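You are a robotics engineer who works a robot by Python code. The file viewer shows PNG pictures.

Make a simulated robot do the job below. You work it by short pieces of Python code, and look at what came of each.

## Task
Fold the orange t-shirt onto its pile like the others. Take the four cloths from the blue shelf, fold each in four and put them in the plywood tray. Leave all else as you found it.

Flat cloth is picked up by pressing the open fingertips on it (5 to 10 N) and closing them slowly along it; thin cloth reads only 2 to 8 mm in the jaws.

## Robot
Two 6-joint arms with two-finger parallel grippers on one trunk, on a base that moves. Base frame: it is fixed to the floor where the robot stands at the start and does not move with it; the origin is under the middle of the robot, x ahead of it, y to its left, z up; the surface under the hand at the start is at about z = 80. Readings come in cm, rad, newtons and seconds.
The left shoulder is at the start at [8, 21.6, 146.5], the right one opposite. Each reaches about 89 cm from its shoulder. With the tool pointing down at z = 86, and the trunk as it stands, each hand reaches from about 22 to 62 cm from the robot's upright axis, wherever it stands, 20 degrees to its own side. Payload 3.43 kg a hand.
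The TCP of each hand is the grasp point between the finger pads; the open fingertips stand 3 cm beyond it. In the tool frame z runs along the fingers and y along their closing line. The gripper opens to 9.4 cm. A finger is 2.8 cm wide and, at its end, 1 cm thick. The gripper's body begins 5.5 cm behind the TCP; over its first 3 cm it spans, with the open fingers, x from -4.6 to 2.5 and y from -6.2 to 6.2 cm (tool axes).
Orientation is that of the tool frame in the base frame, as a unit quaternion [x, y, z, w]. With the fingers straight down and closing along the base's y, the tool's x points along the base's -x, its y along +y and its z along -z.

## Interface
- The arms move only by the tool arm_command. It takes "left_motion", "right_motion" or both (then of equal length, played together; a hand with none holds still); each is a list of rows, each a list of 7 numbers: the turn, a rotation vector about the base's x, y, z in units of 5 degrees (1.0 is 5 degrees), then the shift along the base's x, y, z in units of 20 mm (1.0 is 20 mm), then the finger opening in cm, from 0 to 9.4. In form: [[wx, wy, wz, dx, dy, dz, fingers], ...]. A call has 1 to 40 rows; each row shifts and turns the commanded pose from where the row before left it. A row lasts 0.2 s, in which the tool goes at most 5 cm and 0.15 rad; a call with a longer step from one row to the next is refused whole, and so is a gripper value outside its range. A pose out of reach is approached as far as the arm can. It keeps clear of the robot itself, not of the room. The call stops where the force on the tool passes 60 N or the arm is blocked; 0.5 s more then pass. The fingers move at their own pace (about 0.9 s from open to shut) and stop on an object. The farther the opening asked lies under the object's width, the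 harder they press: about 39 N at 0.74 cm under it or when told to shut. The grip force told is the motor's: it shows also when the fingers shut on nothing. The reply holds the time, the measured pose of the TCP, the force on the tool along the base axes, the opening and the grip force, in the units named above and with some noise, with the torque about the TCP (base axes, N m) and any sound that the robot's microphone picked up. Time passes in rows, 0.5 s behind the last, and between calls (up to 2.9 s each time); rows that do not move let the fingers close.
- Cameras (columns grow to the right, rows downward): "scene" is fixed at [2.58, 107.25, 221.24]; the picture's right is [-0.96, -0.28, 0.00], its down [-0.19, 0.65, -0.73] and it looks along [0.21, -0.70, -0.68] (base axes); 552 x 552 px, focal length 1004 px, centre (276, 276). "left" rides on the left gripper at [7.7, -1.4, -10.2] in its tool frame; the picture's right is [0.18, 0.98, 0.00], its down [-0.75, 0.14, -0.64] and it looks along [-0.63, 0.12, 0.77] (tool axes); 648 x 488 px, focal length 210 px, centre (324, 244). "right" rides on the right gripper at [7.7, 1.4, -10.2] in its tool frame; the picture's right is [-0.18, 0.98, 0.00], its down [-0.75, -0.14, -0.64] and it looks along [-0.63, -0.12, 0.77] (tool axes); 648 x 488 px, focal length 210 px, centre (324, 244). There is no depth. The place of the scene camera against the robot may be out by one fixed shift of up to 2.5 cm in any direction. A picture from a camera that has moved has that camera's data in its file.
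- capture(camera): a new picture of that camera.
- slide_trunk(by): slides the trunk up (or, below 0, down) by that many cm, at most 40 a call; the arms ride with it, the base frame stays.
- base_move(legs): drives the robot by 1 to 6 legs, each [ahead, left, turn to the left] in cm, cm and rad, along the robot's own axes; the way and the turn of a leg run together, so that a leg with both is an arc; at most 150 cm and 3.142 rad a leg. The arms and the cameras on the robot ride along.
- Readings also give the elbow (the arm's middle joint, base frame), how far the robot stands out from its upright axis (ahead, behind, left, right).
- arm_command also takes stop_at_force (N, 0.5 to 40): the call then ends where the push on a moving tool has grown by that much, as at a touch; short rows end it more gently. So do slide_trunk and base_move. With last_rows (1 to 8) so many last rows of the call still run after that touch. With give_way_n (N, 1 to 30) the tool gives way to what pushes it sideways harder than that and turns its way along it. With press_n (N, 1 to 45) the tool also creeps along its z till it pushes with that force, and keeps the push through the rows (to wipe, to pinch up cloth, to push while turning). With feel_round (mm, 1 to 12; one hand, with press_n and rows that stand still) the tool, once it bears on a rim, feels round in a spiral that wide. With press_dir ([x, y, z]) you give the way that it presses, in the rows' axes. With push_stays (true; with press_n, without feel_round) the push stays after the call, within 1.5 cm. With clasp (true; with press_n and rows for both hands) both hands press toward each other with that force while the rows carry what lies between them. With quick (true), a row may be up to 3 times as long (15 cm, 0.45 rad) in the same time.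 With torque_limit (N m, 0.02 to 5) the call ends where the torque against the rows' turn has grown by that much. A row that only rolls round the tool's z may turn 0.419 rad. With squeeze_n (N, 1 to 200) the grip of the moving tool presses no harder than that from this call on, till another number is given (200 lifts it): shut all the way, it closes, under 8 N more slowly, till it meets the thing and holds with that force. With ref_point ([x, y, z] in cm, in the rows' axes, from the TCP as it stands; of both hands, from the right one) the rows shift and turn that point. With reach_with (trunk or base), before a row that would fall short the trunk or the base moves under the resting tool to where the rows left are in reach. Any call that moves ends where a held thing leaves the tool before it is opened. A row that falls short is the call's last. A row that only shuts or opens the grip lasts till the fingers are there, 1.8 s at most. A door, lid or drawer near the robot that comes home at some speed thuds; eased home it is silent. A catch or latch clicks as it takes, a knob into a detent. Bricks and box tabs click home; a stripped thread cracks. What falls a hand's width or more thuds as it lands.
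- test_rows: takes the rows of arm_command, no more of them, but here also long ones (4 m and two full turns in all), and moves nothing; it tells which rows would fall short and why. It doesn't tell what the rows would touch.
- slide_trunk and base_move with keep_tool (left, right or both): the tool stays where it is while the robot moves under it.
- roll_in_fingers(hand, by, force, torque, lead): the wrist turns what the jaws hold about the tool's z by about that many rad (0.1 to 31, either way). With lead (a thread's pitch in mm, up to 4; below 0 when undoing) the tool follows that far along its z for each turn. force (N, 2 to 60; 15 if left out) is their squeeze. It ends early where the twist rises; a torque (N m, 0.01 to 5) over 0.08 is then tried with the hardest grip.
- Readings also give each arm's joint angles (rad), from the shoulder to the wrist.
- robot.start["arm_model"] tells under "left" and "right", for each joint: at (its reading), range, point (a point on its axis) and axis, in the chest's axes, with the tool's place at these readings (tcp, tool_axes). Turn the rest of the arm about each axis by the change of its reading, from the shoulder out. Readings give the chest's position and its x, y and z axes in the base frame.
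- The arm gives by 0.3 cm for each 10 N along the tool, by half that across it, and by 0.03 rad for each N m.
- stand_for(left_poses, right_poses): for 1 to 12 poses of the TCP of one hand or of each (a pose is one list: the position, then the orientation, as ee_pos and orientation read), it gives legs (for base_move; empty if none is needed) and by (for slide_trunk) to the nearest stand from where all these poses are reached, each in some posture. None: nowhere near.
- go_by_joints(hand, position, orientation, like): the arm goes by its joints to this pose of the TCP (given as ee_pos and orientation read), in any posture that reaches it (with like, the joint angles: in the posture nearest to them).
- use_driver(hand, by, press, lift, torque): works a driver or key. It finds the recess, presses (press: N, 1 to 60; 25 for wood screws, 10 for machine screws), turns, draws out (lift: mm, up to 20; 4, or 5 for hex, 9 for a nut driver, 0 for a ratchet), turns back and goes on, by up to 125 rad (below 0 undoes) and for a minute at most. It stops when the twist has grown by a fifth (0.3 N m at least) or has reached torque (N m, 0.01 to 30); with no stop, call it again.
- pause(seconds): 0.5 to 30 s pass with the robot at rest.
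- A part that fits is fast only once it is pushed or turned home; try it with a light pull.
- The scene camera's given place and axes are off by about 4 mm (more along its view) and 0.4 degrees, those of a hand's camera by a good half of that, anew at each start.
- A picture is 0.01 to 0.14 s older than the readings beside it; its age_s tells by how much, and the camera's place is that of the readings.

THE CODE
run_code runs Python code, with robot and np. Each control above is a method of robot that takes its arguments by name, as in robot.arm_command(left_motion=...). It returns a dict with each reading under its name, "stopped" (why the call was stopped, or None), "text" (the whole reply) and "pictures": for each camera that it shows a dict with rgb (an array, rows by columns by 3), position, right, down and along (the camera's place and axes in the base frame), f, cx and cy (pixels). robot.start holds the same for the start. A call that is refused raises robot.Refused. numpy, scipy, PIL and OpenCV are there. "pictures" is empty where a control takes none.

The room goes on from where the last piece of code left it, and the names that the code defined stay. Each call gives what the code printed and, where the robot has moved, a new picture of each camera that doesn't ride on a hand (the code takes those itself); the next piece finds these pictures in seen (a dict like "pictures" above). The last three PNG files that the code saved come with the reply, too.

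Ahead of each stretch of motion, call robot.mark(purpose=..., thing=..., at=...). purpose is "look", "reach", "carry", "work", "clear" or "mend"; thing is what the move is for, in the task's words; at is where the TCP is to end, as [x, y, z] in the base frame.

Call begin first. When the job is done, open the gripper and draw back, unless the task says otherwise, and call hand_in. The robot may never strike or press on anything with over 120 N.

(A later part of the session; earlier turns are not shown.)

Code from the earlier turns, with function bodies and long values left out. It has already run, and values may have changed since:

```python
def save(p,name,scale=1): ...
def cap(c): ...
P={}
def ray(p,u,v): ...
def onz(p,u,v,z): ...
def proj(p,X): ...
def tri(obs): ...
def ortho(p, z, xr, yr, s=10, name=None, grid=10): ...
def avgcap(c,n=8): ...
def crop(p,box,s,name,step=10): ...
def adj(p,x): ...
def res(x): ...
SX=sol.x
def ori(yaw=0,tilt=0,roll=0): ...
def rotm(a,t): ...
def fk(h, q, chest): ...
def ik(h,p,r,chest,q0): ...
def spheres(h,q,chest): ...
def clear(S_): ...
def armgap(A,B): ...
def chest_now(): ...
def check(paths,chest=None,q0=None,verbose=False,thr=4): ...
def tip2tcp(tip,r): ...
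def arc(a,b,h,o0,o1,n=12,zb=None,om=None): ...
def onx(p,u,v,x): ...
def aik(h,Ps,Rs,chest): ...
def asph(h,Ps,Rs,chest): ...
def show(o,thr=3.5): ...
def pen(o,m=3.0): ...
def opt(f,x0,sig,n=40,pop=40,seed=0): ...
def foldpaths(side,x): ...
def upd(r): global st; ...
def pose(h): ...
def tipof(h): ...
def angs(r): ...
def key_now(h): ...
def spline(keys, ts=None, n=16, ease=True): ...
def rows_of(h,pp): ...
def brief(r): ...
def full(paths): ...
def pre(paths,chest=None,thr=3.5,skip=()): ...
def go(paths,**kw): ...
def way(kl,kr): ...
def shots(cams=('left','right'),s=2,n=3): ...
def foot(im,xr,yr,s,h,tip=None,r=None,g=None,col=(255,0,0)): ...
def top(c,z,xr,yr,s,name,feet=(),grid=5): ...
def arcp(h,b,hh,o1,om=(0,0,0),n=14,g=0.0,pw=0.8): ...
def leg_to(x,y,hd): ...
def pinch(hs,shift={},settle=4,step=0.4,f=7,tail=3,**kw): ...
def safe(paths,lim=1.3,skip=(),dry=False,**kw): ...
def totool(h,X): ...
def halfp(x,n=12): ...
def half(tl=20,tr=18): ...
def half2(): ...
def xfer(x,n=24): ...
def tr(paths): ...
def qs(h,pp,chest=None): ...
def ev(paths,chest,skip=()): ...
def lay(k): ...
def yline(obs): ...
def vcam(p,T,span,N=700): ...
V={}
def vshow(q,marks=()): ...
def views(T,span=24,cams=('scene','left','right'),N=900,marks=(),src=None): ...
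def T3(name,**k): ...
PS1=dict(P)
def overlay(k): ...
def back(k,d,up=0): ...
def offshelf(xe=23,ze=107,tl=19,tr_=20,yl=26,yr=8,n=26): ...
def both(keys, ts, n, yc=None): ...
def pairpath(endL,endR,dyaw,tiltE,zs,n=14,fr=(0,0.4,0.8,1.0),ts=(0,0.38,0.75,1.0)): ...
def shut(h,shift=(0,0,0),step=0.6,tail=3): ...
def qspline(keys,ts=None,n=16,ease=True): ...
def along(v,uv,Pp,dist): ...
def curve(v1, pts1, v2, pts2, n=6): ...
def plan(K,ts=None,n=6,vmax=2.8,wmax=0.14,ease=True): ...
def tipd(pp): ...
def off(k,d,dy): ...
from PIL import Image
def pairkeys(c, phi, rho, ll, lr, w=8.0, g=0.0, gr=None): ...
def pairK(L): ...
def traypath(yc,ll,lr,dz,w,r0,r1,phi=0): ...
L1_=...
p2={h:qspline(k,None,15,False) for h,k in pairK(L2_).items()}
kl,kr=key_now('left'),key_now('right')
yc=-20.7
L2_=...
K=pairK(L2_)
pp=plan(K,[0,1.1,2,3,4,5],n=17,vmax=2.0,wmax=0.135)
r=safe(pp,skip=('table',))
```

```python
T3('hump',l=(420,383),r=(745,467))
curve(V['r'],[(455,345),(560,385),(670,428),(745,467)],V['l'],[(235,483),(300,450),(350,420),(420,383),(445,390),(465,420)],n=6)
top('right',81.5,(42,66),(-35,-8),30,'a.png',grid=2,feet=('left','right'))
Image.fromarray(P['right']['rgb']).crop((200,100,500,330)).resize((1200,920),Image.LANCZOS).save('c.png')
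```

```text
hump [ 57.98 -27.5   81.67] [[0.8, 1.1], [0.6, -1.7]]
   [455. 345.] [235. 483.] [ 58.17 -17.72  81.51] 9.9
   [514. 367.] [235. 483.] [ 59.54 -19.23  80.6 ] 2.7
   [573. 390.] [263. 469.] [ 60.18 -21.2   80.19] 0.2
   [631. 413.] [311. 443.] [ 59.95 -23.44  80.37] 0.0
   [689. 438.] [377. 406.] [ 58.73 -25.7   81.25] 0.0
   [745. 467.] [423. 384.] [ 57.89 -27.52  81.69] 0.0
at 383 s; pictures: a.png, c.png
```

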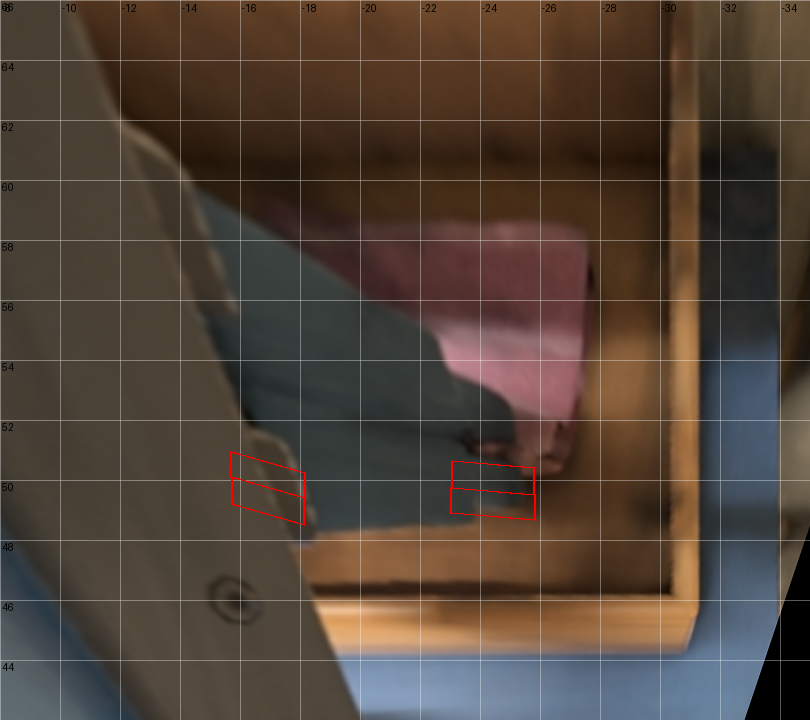

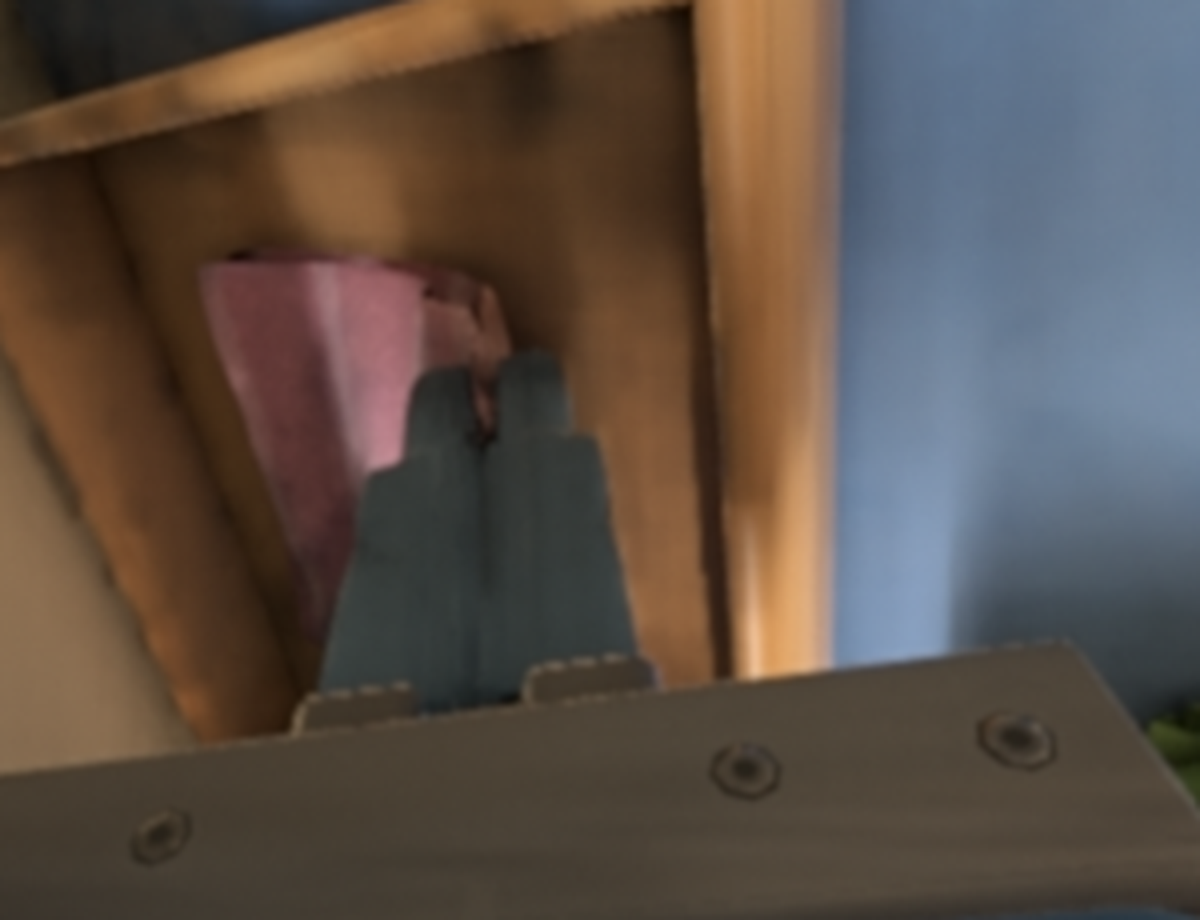

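```python
kl,kr=key_now('left'),key_now('right')
L3_=[((49.6,yc,83.6),0,30,30,9,7.5,1.7),((48.0,yc+0.4,86.4),0,31,30,9,8.0,1.9),((45.5,yc+2,90),0,42,30,9,10,2.2),((42,yc+4,93.5),0,52,28,9,12,2.5)]
K=pairK(L3_); K['left']=[kl]+K['left']; K['right']=[kr]+K['right']
pp=plan(K,[0,1.0,2,3,4],n=14,vmax=2.4,wmax=0.135)
robot.mark(purpose='clear',thing='pink cloth',at=[float(v) for v in pp['left'][-1][0]])
r=safe(pp,skip=('table',))
shots(['scene','left','right'])
views((53.5,-21,82),span=24)
top('right',81.2,(42,66),(-35,-8),30,'a.png',grid=2)
```

```text
{'l:shelf': (2.8, 8, 'ball'), 'l:tray': (3.4, 0, 'body'), 'l:pile': (1.7, 0, 'body'), 'r:shelf': (1.0, 7, 'ball'), 'r:side': (2.1, 1, 'cam'), 'r:pile': (2.8, 0, 'body'), 'arms': (2.1, 4, 'body/body')}
   left rows 14 max step 1.97 0.085
   right rows 14 max step 1.67 0.085
NOT RUN {'r:shelf': (np.float64(1.0497496900398406), np.int64(7), 'ball')}
at 383 s; pictures: scene, b.png, c.png, a.png
```

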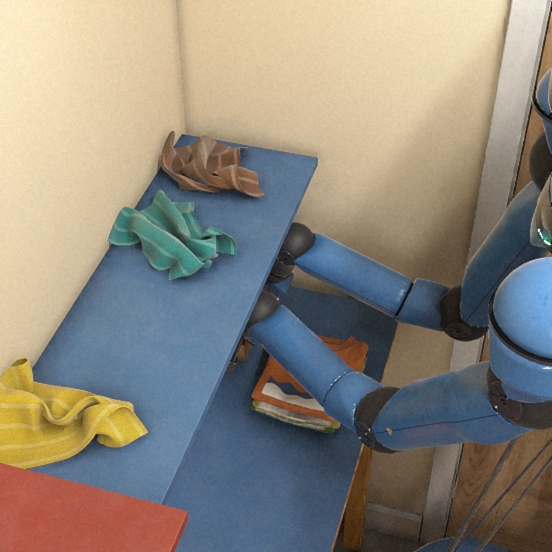

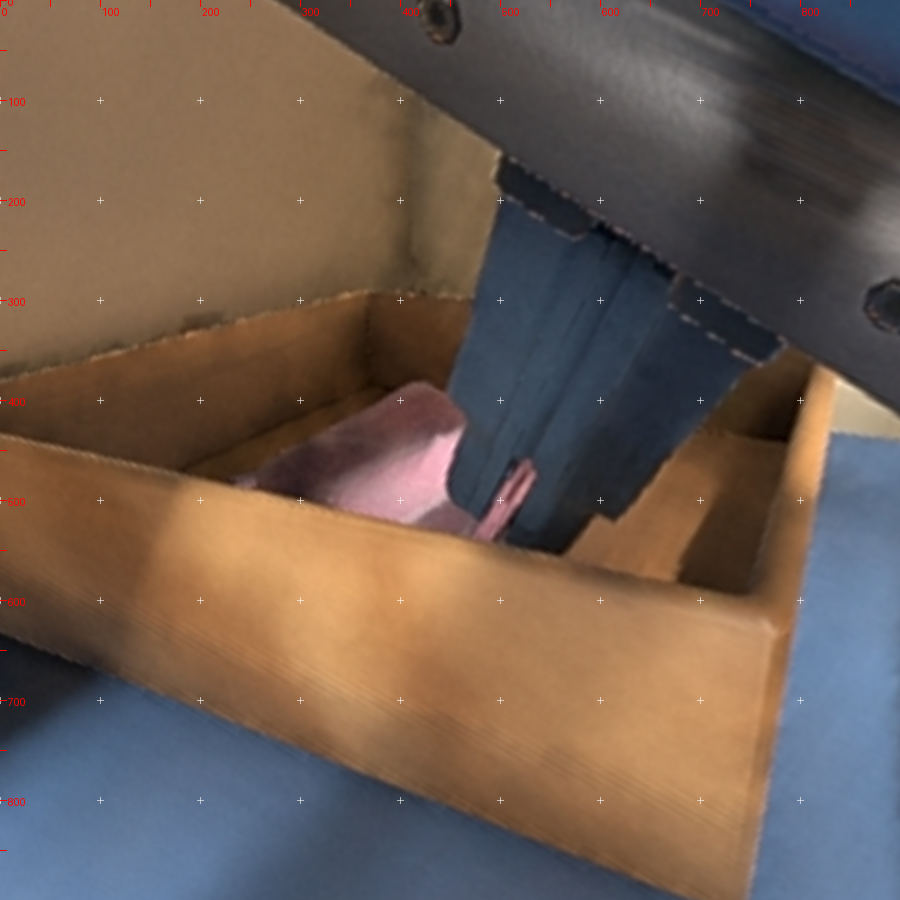

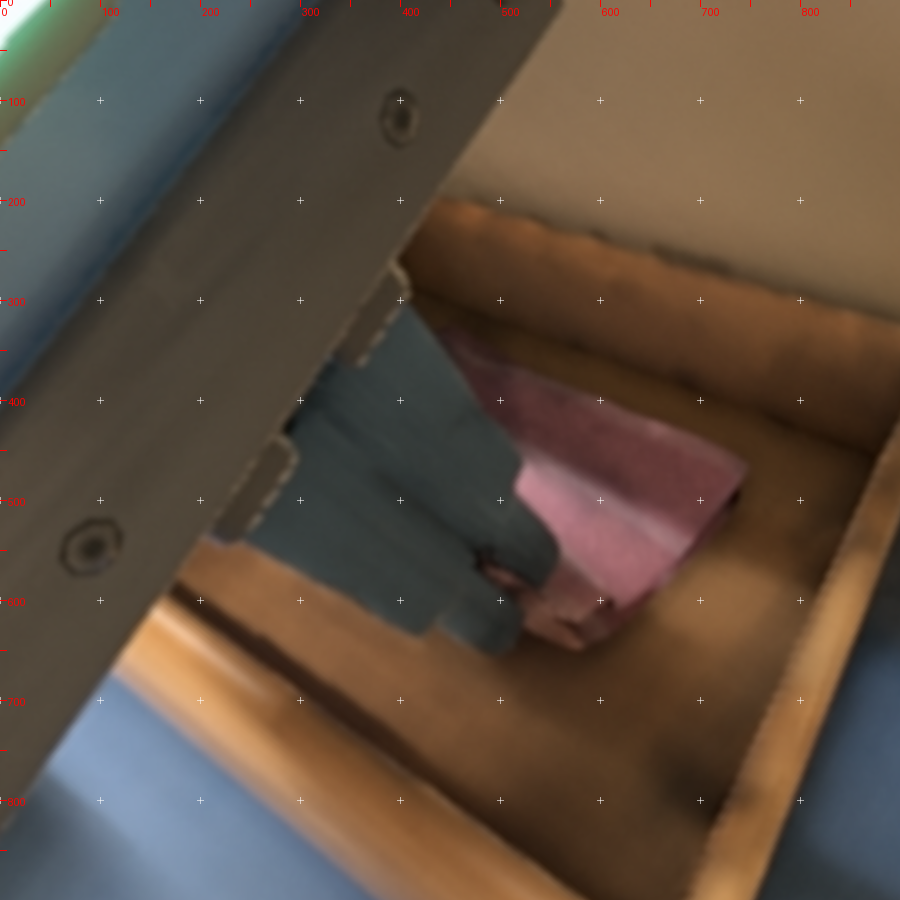

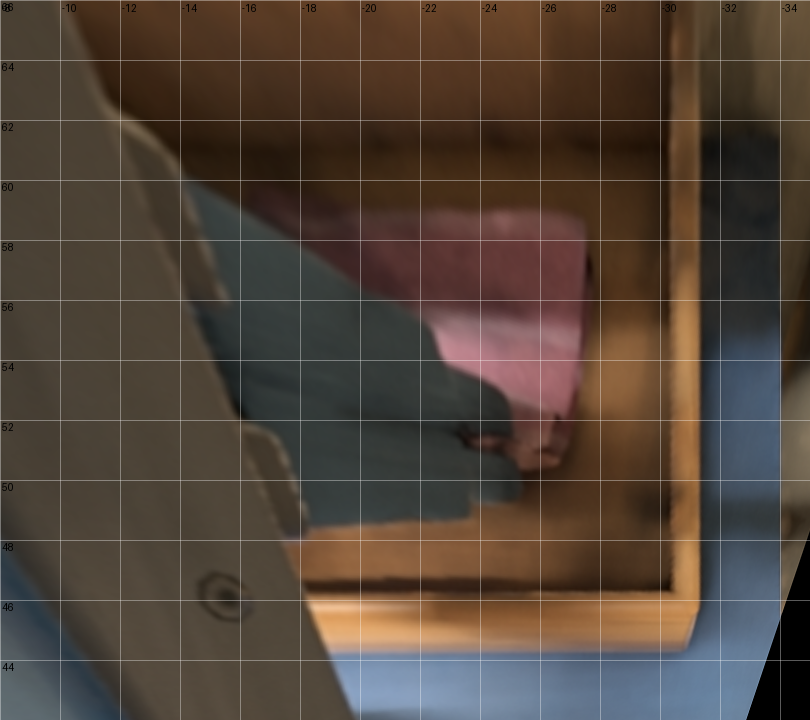

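```python
L3_=[((49.6,yc,83.6),0,31,30,9,7.5,1.7),((47.8,yc+0.4,86.3),0,39,30,9,8.0,1.9),((45,yc+2,89.6),0,48,30,9,10,2.2),((41.5,yc+4,93.5),0,54,28,9,12,2.5)]
K=pairK(L3_); K['left']=[kl]+K['left']; K['right']=[kr]+K['right']
pp=plan(K,[0,1.0,2,3,4],n=14,vmax=2.4,wmax=0.135)
robot.mark(purpose='clear',thing='pink cloth',at=[float(v) for v in pp['left'][-1][0]])
r=safe(pp,skip=('table',))
if r:
    shots(['scene','left','right'])
    views((53.5,-21,82),span=24)
    top('right',81.2,(42,66),(-35,-8),30,'a.png',grid=2)
```

```text
{'l:tray': (3.4, 0, 'body'), 'l:pile': (1.5, 5, 'body'), 'r:shelf': (3.5, 5, 'ball'), 'r:side': (2.1, 2, 'cam'), 'r:pile': (2.8, 0, 'body'), 'arms': (2.1, 4, 'body/body')}
   left rows 14 max step 1.93 0.063
   right rows 14 max step 1.62 0.063
t 386.8 stopped: None chest [-12.     5.02 133.15  -0.  ]
  left tip [ 41.54 -10.65  93.51] ang [-113.1   16.1   57.2] F [-1.0, -1.3, 0.1] gap 2.37 grip 0.0
  right tip [ 41.5  -22.71  93.47] ang [ 82.7  -5.3 -54.1] F [2.2, -3.5, -2.3] gap 2.55 grip 0.0
  >> left joints allow a turn about the tool's z of: [1.92, -4.014]
  >> right joints allow a turn about the tool's z of: [4.538, -1.396]
at 387 s; pictures: scene, b.png, c.png, a.png
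```

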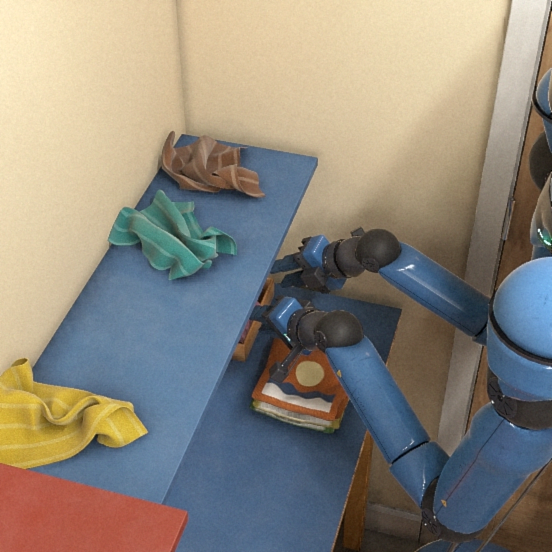

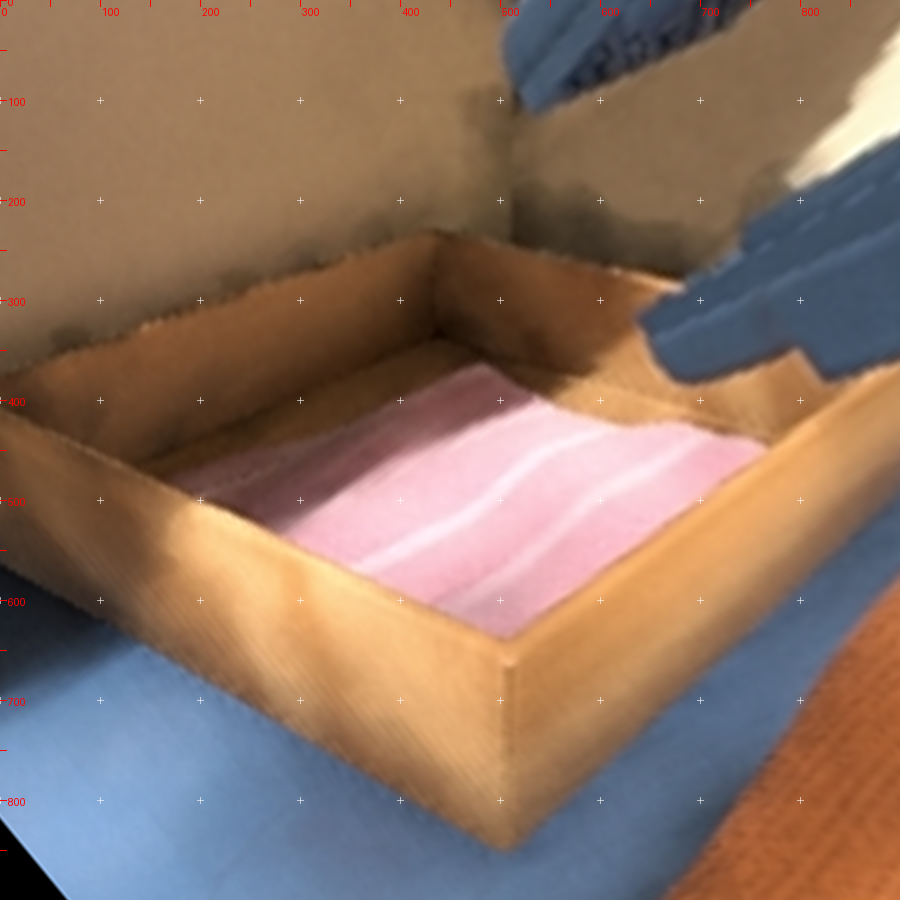

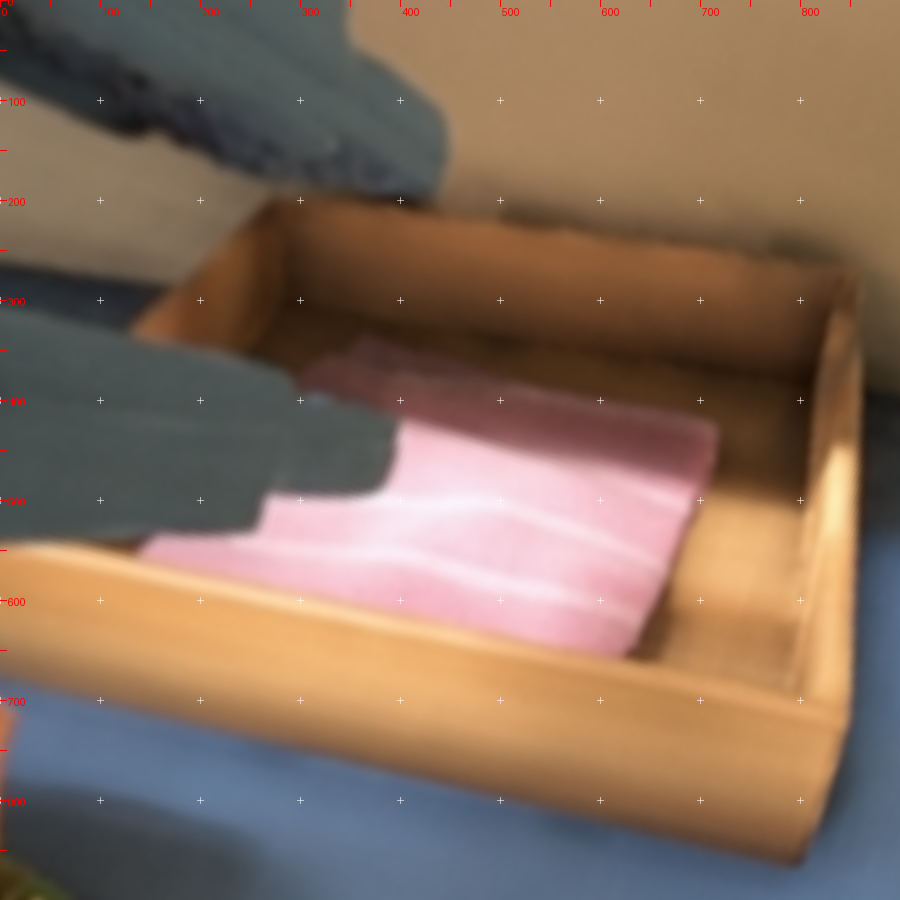

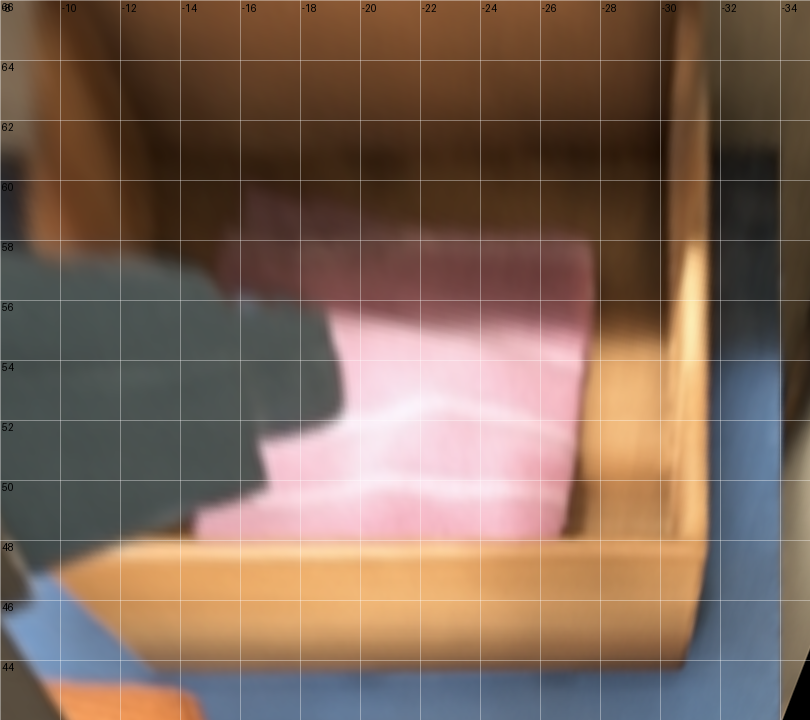

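```python
print(PS1.keys(),[ (k,np.round(v['position'],1)) for k,v in PS1.items()])
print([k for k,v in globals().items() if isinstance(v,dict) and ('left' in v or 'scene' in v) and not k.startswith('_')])
P['scene']=adj(avgcap('scene',8),SX)
views((52,-4,115),span=30,src={**PS1,'scene':P['scene']})
```

```text
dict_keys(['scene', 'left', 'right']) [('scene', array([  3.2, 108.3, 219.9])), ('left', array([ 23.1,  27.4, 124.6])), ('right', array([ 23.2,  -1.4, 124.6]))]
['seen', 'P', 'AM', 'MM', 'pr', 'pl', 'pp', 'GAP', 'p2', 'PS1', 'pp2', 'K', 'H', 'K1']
at 387 s; pictures: a.png, b.png, c.png
```

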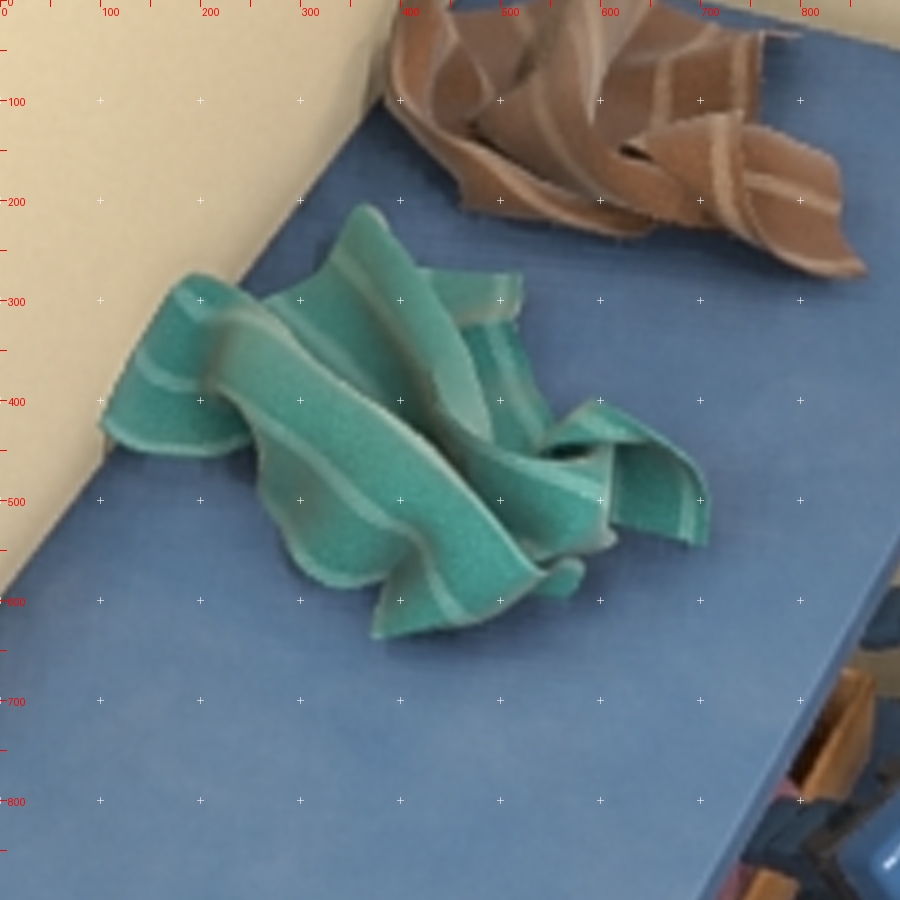

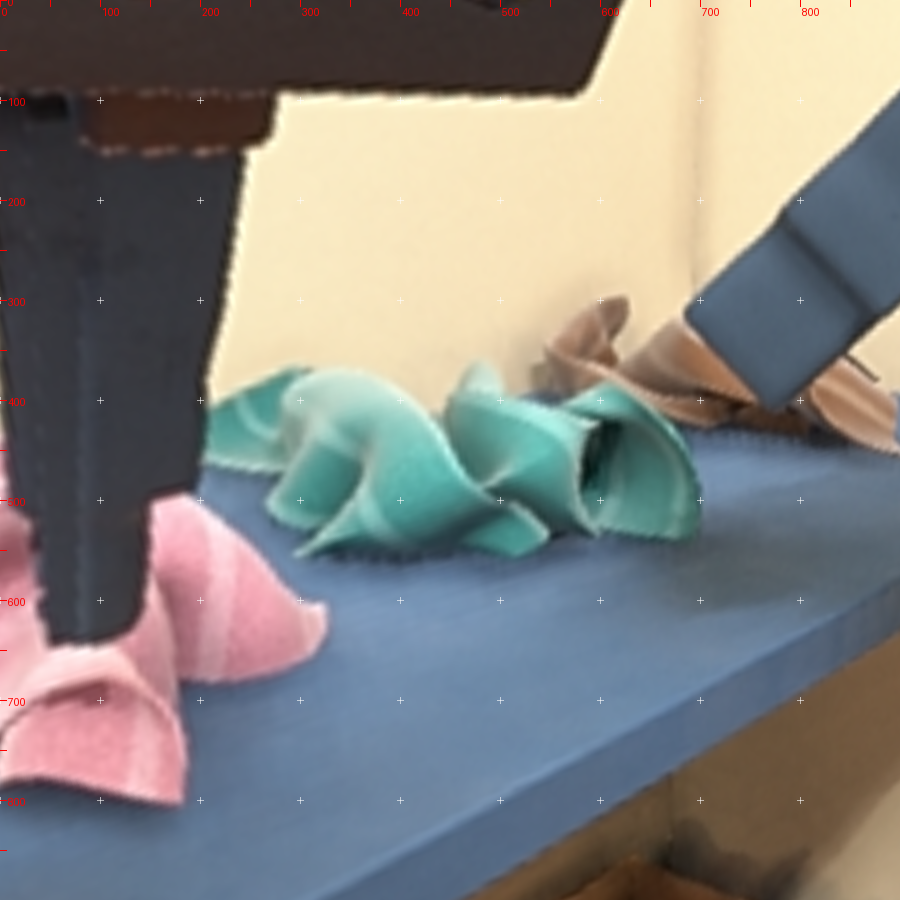

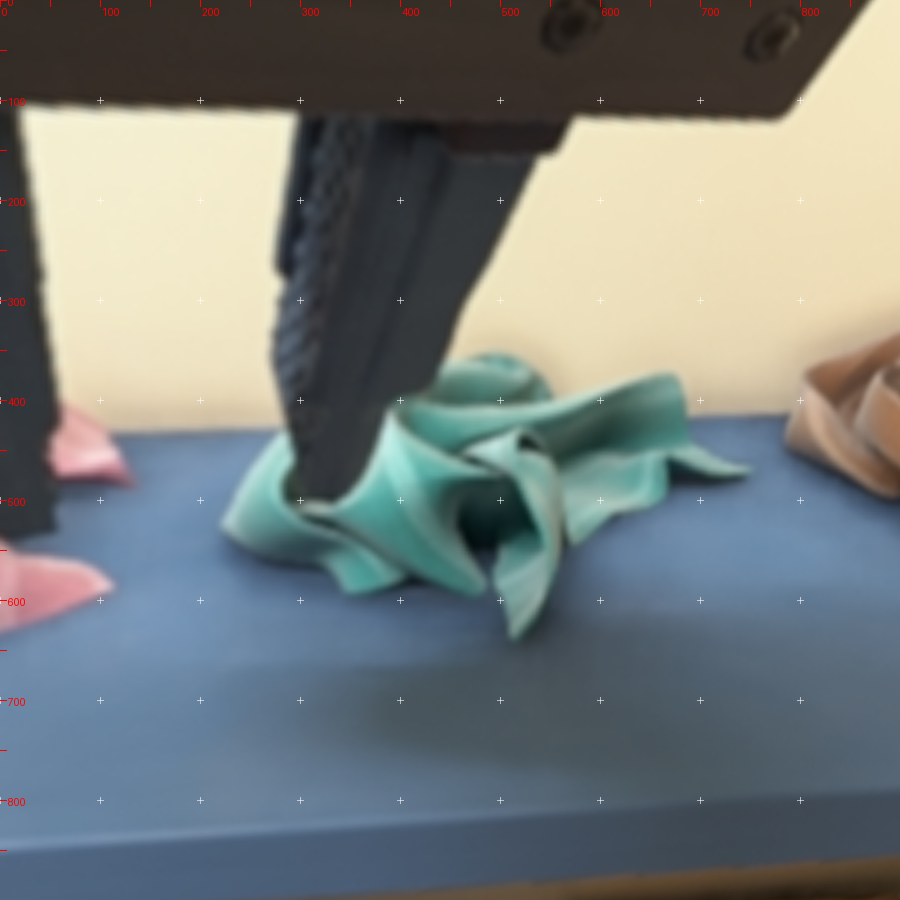

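```python
kl,kr=key_now('left'),key_now('right')
K={'left':[kl,[35,-3,98,-60,36,35,3.5],[34.5,4,103.5,-8,46,0,4.5]],'right':[kr,[35,-18.5,98,45,30,-30,3.5],[34.5,-13,103.5,0,46,0,4.5]]}
pp=plan(K,[0,1,2],n=12,vmax=3,wmax=0.14)
safe(pp,dry=True,skip=('table',))
ch=chest_now()
for dz in (5,10,17):
    q={h:[(p[-1][0]+[0,0,dz],p[-1][1],p[-1][2])] for h,p in pp.items()}; show(ev(q,(ch[0],ch[1],ch[2]+dz,0)))
```

```text
{'r:joint': (-0.7, 16, 'j4'), 'l:in:joint': (2.2, 7, 'j1')}
   left rows 16 max step 1.57 0.131
   right rows 16 max step 1.32 0.134
right hand would fall short: row 13, 14, 15 (row 13: joint 3 at its end (1 is at the shoulder); short by 0.6 cm and 0.035 rad; the last pose is in reach with the trunk moved by 5.0 cm; with reach_with the robot looks for a place from which the rows are in reach)
NOT RUN {'r:joint': (np.float64(-0.7072829773715572), np.int64(16), 'j4'), 'test': 1}
{'r:joint': (-0.7, 0, 'j4')}
{'r:joint': (-0.7, 0, 'j4')}
{'r:joint': (-0.7, 0, 'j4')}
at 387 s; pictures: scene
```

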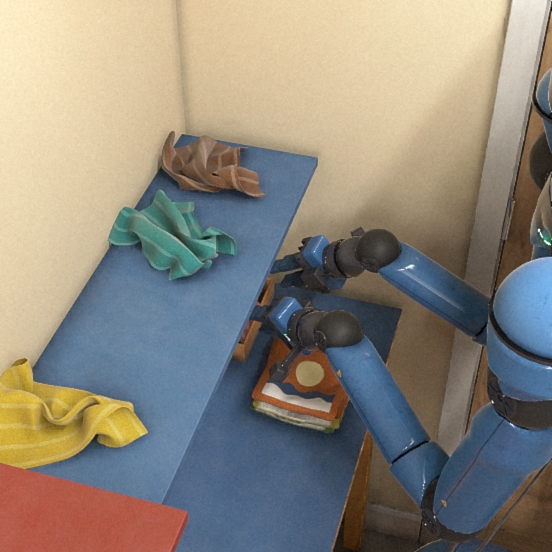

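```python
K={'left':[kl,[36,-3,97,-58,35,33,3.5],[35,4,100.3,-8,44,0,4.5]],'right':[kr,[36.5,-18,97,45,28,-30,3.5],[35,-12,100.3,0,44,0,4.5]]}
pp=plan(K,[0,1,2],n=12,vmax=3,wmax=0.145)
robot.mark(purpose='reach',thing='green cloth',at=[36.0,4.0,122.0])
r=safe(pp,skip=('table',))
if r:
    r=upd(robot.slide_trunk(by=17)); brief(r)
    kl,kr=key_now('left'),key_now('right')
    pp=plan({'left':[kl,[38.5,4,120.5,-8,42,0,4.5]],'right':[kr,[38.5,-12,120.5,0,42,0,4.5]]},None,n=4)
    r=safe(pp)
    shots(['scene','left','right'],n=5)
    views((50,-5,115),span=26)
```

```text
{'r:joint': (0.9, 15, 'j4'), 'l:in:joint': (2.8, 6, 'j1')}
   left rows 15 max step 1.49 0.143
   right rows 15 max step 1.19 0.14
t 390.4 stopped: None chest [-12.04   5.02 133.15  -0.  ]
  left tip [ 34.95   3.97 100.33] ang [-8.2 43.9  0.3] F [-0.3, -0.7, -0.7] gap 4.47 grip 0.1
  right tip [ 35.   -12.04 100.38] ang [-0.2 44.  -0. ] F [0.2, -2.6, -1.6] gap 4.56 grip 0.1
  >> left joints allow a turn about the tool's z of: [3.316, -2.618]
  >> right joints allow a turn about the tool's z of: [2.793, -3.142]
t 393.1 stopped: None chest [-12.04   5.04 150.17  -0.  ]
  left tip [ 34.95   3.96 117.26] ang [-8.3 43.9  0.2] F [-0.4, 0.7, 0.8] gap 4.47 grip 0.1
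  right tip [ 35.01 -11.97 117.27] ang [-0.1 44.  -0.1] F [1.4, -2.0, -2.8] gap 4.56 grip 0.1
{'r:joint': (0.9, 0, 'j4')}
   left rows 4 max step 1.51 0.01
   right rows 4 max step 1.49 0.011
t 394.4 stopped: None chest [-12.07   5.05 150.17  -0.  ]
  left tip [ 38.53   4.09 120.61] ang [-8.  42.4  0. ] F [-2.3, -0.1, 0.1] gap 4.47 grip 0.0
  right tip [ 38.45 -12.01 120.6 ] ang [ 0.1 41.7  0.3] F [0.8, 0.4, -2.6] gap 4.56 grip 0.0
  >> left joints allow a turn about the tool's z of: [3.316, -2.618]
  >> right joints allow a turn about the tool's z of: [2.793, -2.967]
at 394 s; pictures: scene, a.png, b.png, c.png
```

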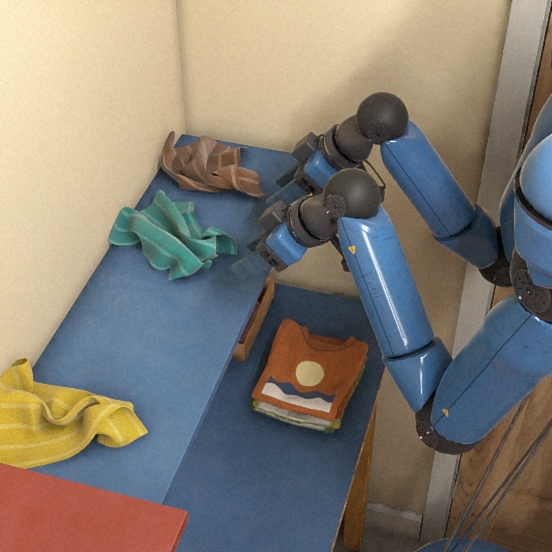

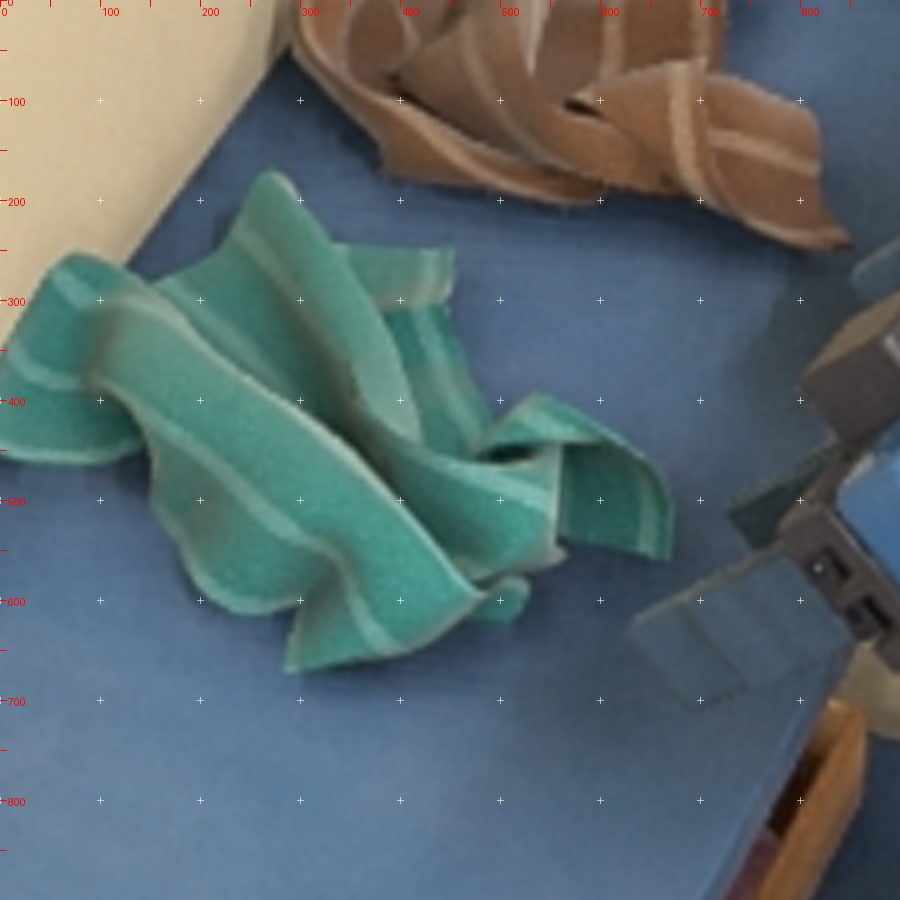

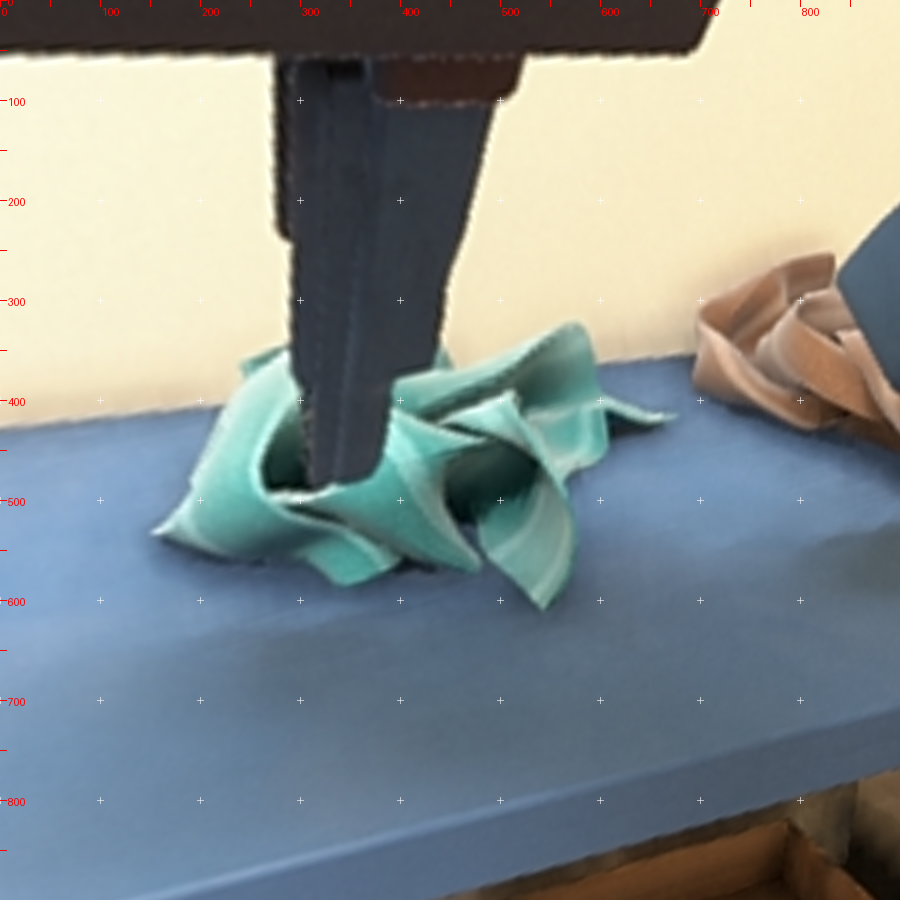

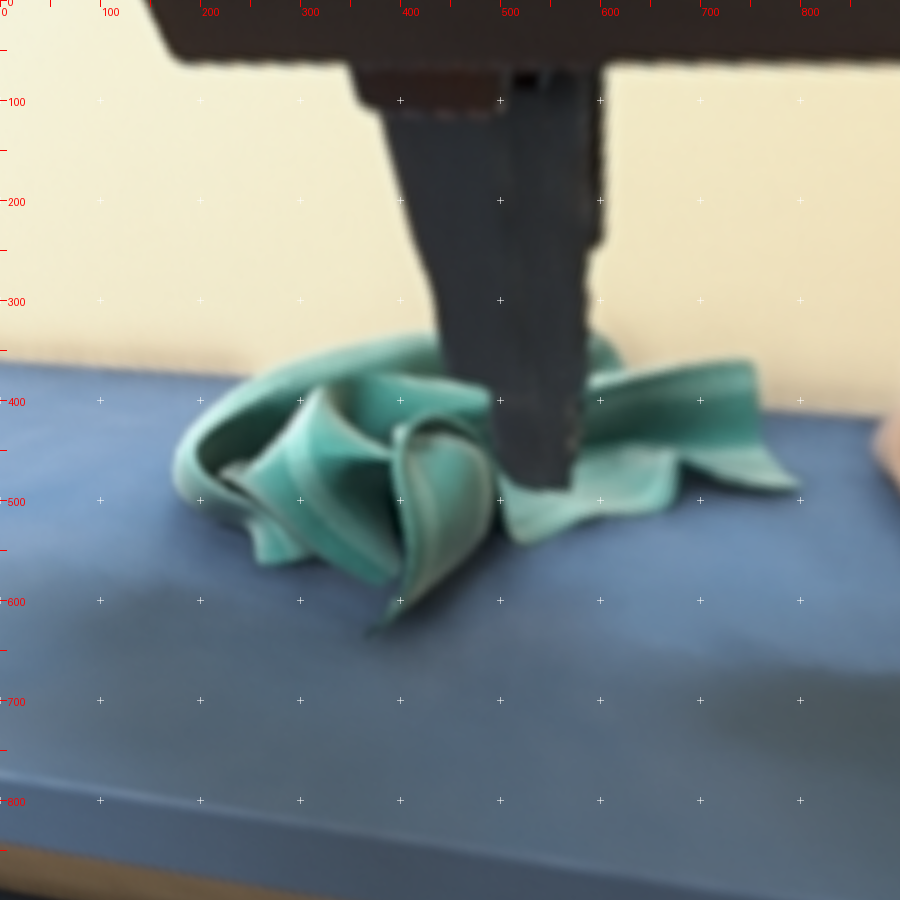

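```python
T3('A',s=(286,671),l=(153,533))
T3('B',s=(670,560),l=(543,608),r=(365,635))
T3('C',s=(452,250),l=(677,417),r=(798,485))
T3('C hump',s=(447,300),l=(605,398),r=(677,452))
T3('arch top',s=(540,397),l=(513,393),r=(440,417))
print('B->C hem'); curve(V['s'],[(670,560),(670,510),(652,472),(610,442)],V['l'],[(543,608),(565,575),(577,540),(570,495),(545,460),(520,415)],n=5)
print('B->A hem'); curve(V['s'],[(670,560),(620,550),(565,538)],V['l'],[(543,608),(515,580),(485,552)],n=3)
print('A->B hem'); curve(V['s'],[(286,671),(340,665),(400,650),(450,622),(485,595)],V['l'],[(153,533),(190,548),(225,558),(280,560),(330,535)],n=5)
print('A->D hem'); curve(V['s'],[(286,671),(292,635),(302,605)],V['l'],[(153,533),(175,513),(190,490)],n=3)
views((54,-12,114),span=10)
```

```text
A [ 51.53   3.39 113.01] [[-0.1, -1.8], [-0.9, 1.6]]
B [ 42.94  -4.64 113.35] [[2.7, 2.4], [-1.1, 8.1], [4.8, -11.4]]
C [ 54.18 -15.35 113.36] [[0.8, 3.7], [-0.7, 4.2], [3.8, -7.7]]
C hump [ 52.74 -11.52 114.78] [[1.5, 1.8], [-1.1, 8.3], [3.3, -10.7]]
arch top [ 47.3   -5.56 117.26] [[4.9, 4.6], [-6.6, 6.1], [8.7, -10.7]]
B->C hem
   [670. 560.] [543. 608.] [ 43.04  -4.68 113.45] 4.3
   [670. 524.] [564. 576.] [ 43.33  -5.39 114.07] 0.2
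   [661. 490.] [577. 537.] [ 43.84  -5.93 114.76] 0.4
   [639. 463.] [571. 502.] [ 44.6   -6.15 115.35] 0.7
   [610. 442.] [547. 463.] [ 45.4   -5.85 116.13] 0.2
B->A hem
   [670. 560.] [543. 608.] [ 43.04  -4.68 113.45] 4.3
   [617. 549.] [543. 608.] [ 45.03  -5.7  112.28] 0.2
   [565. 538.] [524. 589.] [ 46.77  -5.97 111.91] 0.0
A->B hem
   [286. 671.] [153. 533.] [ 51.53   3.39 113.01] 3.6
   [340. 665.] [157. 535.] [ 49.88   3.34 113.71] 0.0
   [393. 652.] [225. 558.] [ 48.95   1.75 113.19] 0.2
   [441. 627.] [281. 559.] [ 48.03   0.42 113.34] 0.0
   [485. 595.] [322. 539.] [ 47.04  -0.44 114.2 ] 0.8
A->D hem
   [286. 671.] [153. 533.] [ 51.53   3.39 113.01] 3.6
   [292. 637.] [176. 511.] [ 51.66   2.66 113.57] 0.0
   [302. 605.] [190. 490.] [ 51.55   2.17 114.29] 7.6
at 394 s; pictures: a.png, b.png, c.png
```

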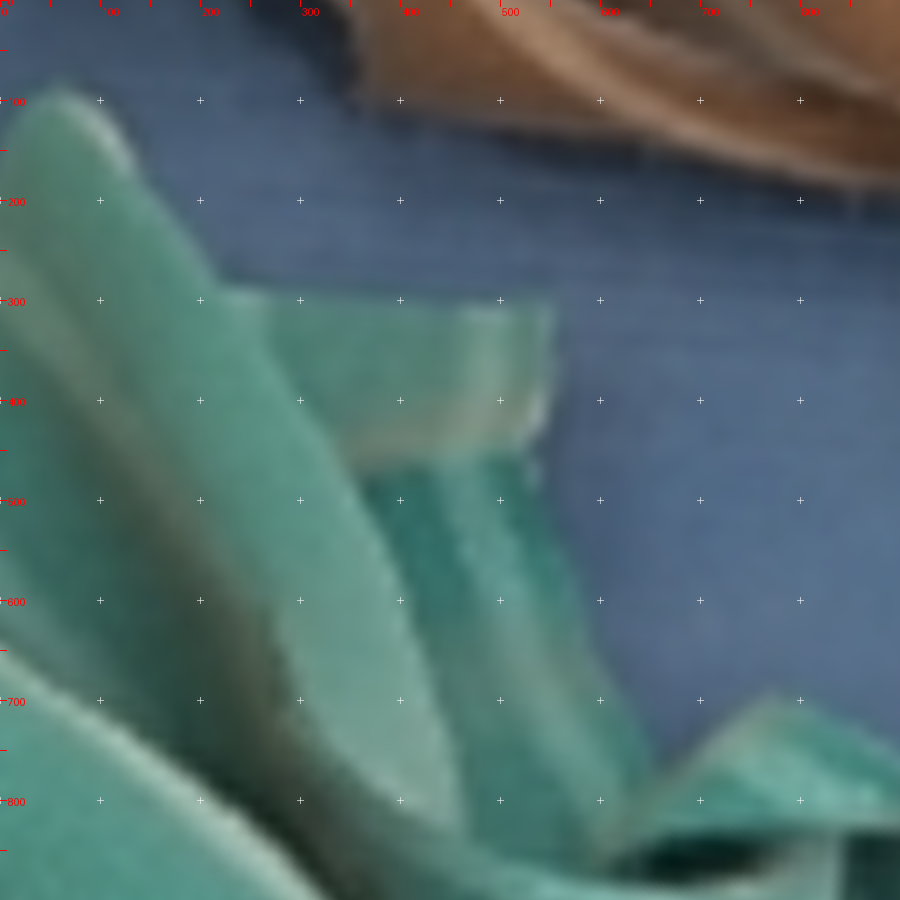

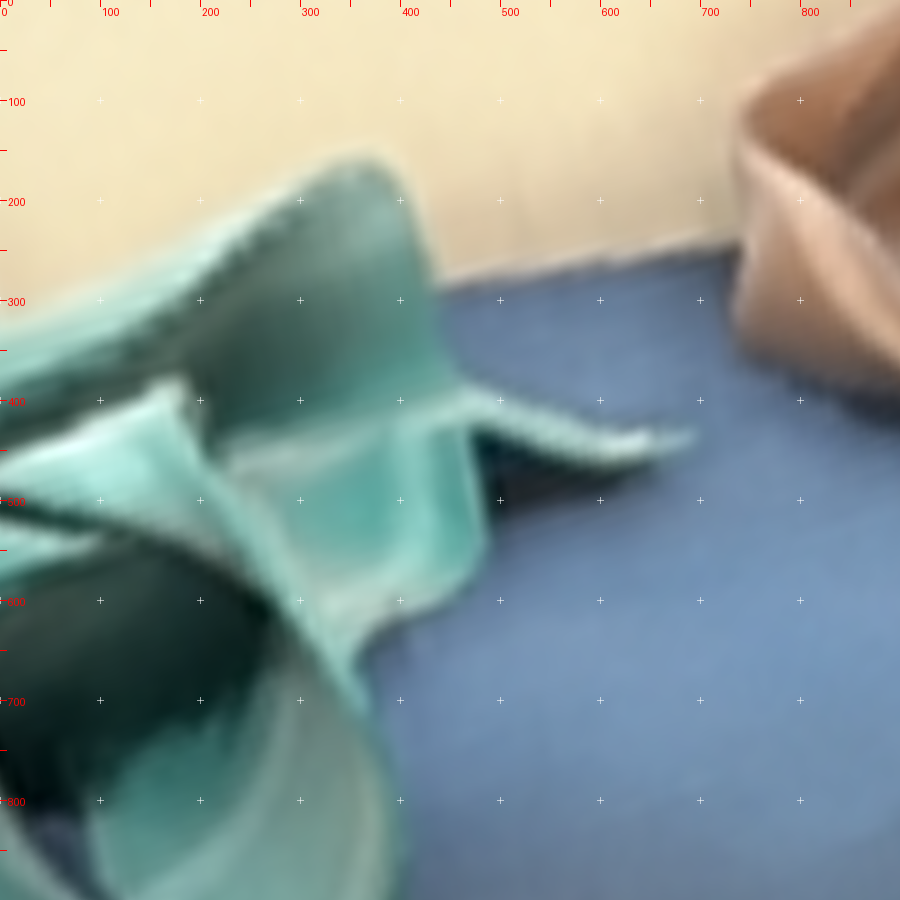

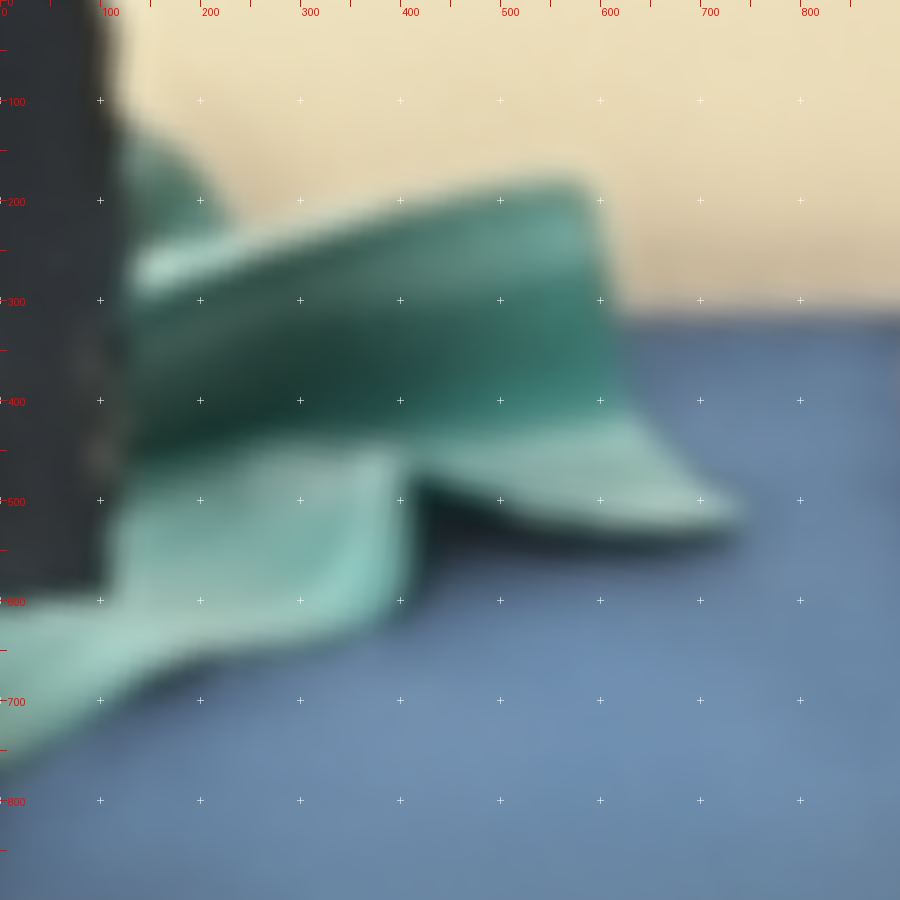

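```python
views((50,-5,115),span=26)
print('tunnel wall'); curve(V['s'],[(565,555),(555,520),(557,480),(560,445)],V['l'],[(480,570),(455,530),(442,490),(445,460),(480,440)],n=5)
T3('tall ridge end',s=(270,172),l=(578,324),r=(750,362))
T3('ridge foot',s=(335,243),r=(765,455))
print('e2 of B on shelf',onz(V['s'],565,538,113.2).round(1),onz(V['l'],485,552,113.2).round(1))
print('e2 of C on shelf',onz(V['s'],335,243,113.2).round(1),onz(V['s'],452,250,113.3).round(1),onz(V['r'],798,485,113.3).round(1),onz(V['l'],677,417,113.3).round(1))
print('C hem'); curve(V['l'],[(677,417),(655,420),(630,410),(605,398)],V['r'],[(798,487),(760,487),(720,478),(680,460)],n=5)
ch=chest_now()
for yaw in (110,):
  for tl in (0,-10,10):
    for rl in (0,-5,-10):
        k=[54.3,-12.8,113.2,yaw,tl,rl,3]; kk=[45.9,-5.5,114.3,0,57,0,3.2]
        print(yaw,tl,rl,end=' '); show(ev({'right':qspline([k,k],None,1),'left':qspline([kk,kk],None,1)},ch,()),3.0)
```

```text
tunnel wall
   [565. 555.] [480. 570.] [ 46.11  -4.3  112.99] 8.7
   [557. 528.] [455. 529.] [ 46.13  -3.68 114.37] 0.0
   [556. 501.] [443. 482.] [ 46.06  -3.33 115.71] 0.0
   [558. 473.] [457. 453.] [ 46.18  -3.76 116.38] 0.2
   [560. 445.] [480. 440.] [ 46.44  -4.53 116.62] 6.2
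tall ridge end [ 59.62 -13.99 115.73] [[0.6, 3.8], [-1.1, 3.9], [3.7, -6.8]]
ridge foot [ 57.85 -14.72 112.83] [[-0.1, 7.5], [4.4, -5.0]]
e2 of B on shelf [ 46.2  -4.6 113.2] [ 46.8  -4.8 113.2]
e2 of C on shelf [ 57.8 -14.6 113.2] [ 54.3 -15.6 113.3] [ 53.7 -15.2 113.3] [ 54.7 -15.7 113.3]
C hem
   [677. 417.] [691. 465.] [ 48.73 -11.74 115.62] 0.2
   [658. 420.] [691. 465.] [ 49.82 -11.78 115.19] 0.2
   [640. 414.] [680. 460.] [ 50.37 -11.48 115.17] 4.7
   [622. 406.] [680. 460.] [ 51.43 -11.51 114.93] 15.2
   [605. 398.] [680. 460.] [ 52.51 -11.52 114.71] 26.3
110 0 0 {'r:joint': (0.2, 0, 'j6'), 'arms': (0.0, 0, 'ball/upper')}
110 0 -5 {'r:joint': (0.9, 0, 'j6'), 'arms': (0.9, 0, 'ball/upper')}
110 0 -10 {'r:joint': (1.7, 0, 'j6'), 'arms': (1.6, 0, 'wrist/fore')}
110 -10 0 {'r:joint': (0.7, 0, 'j6'), 'arms': (-1.4, 0, 'wrist/fore')}
110 -10 -5 {'r:joint': (1.4, 0, 'j6'), 'arms': (-1.2, 0, 'wrist/fore')}
110 -10 -10 {'r:joint': (2.4, 0, 'j6'), 'arms': (-0.9, 0, 'wrist/fore')}
110 10 0 {'r:joint': (0.1, 0, 'j6'), 'r:back': (2.4, 0, 'body'), 'arms': (1.7, 0, 'ball/upper')}
110 10 -5 {'r:joint': (0.6, 0, 'j6'), 'arms': (2.3, 0, 'ball/upper')}
110 10 -10 {'r:joint': (1.4, 0, 'j6')}
at 394 s; pictures: a.png, b.png, c.png
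```

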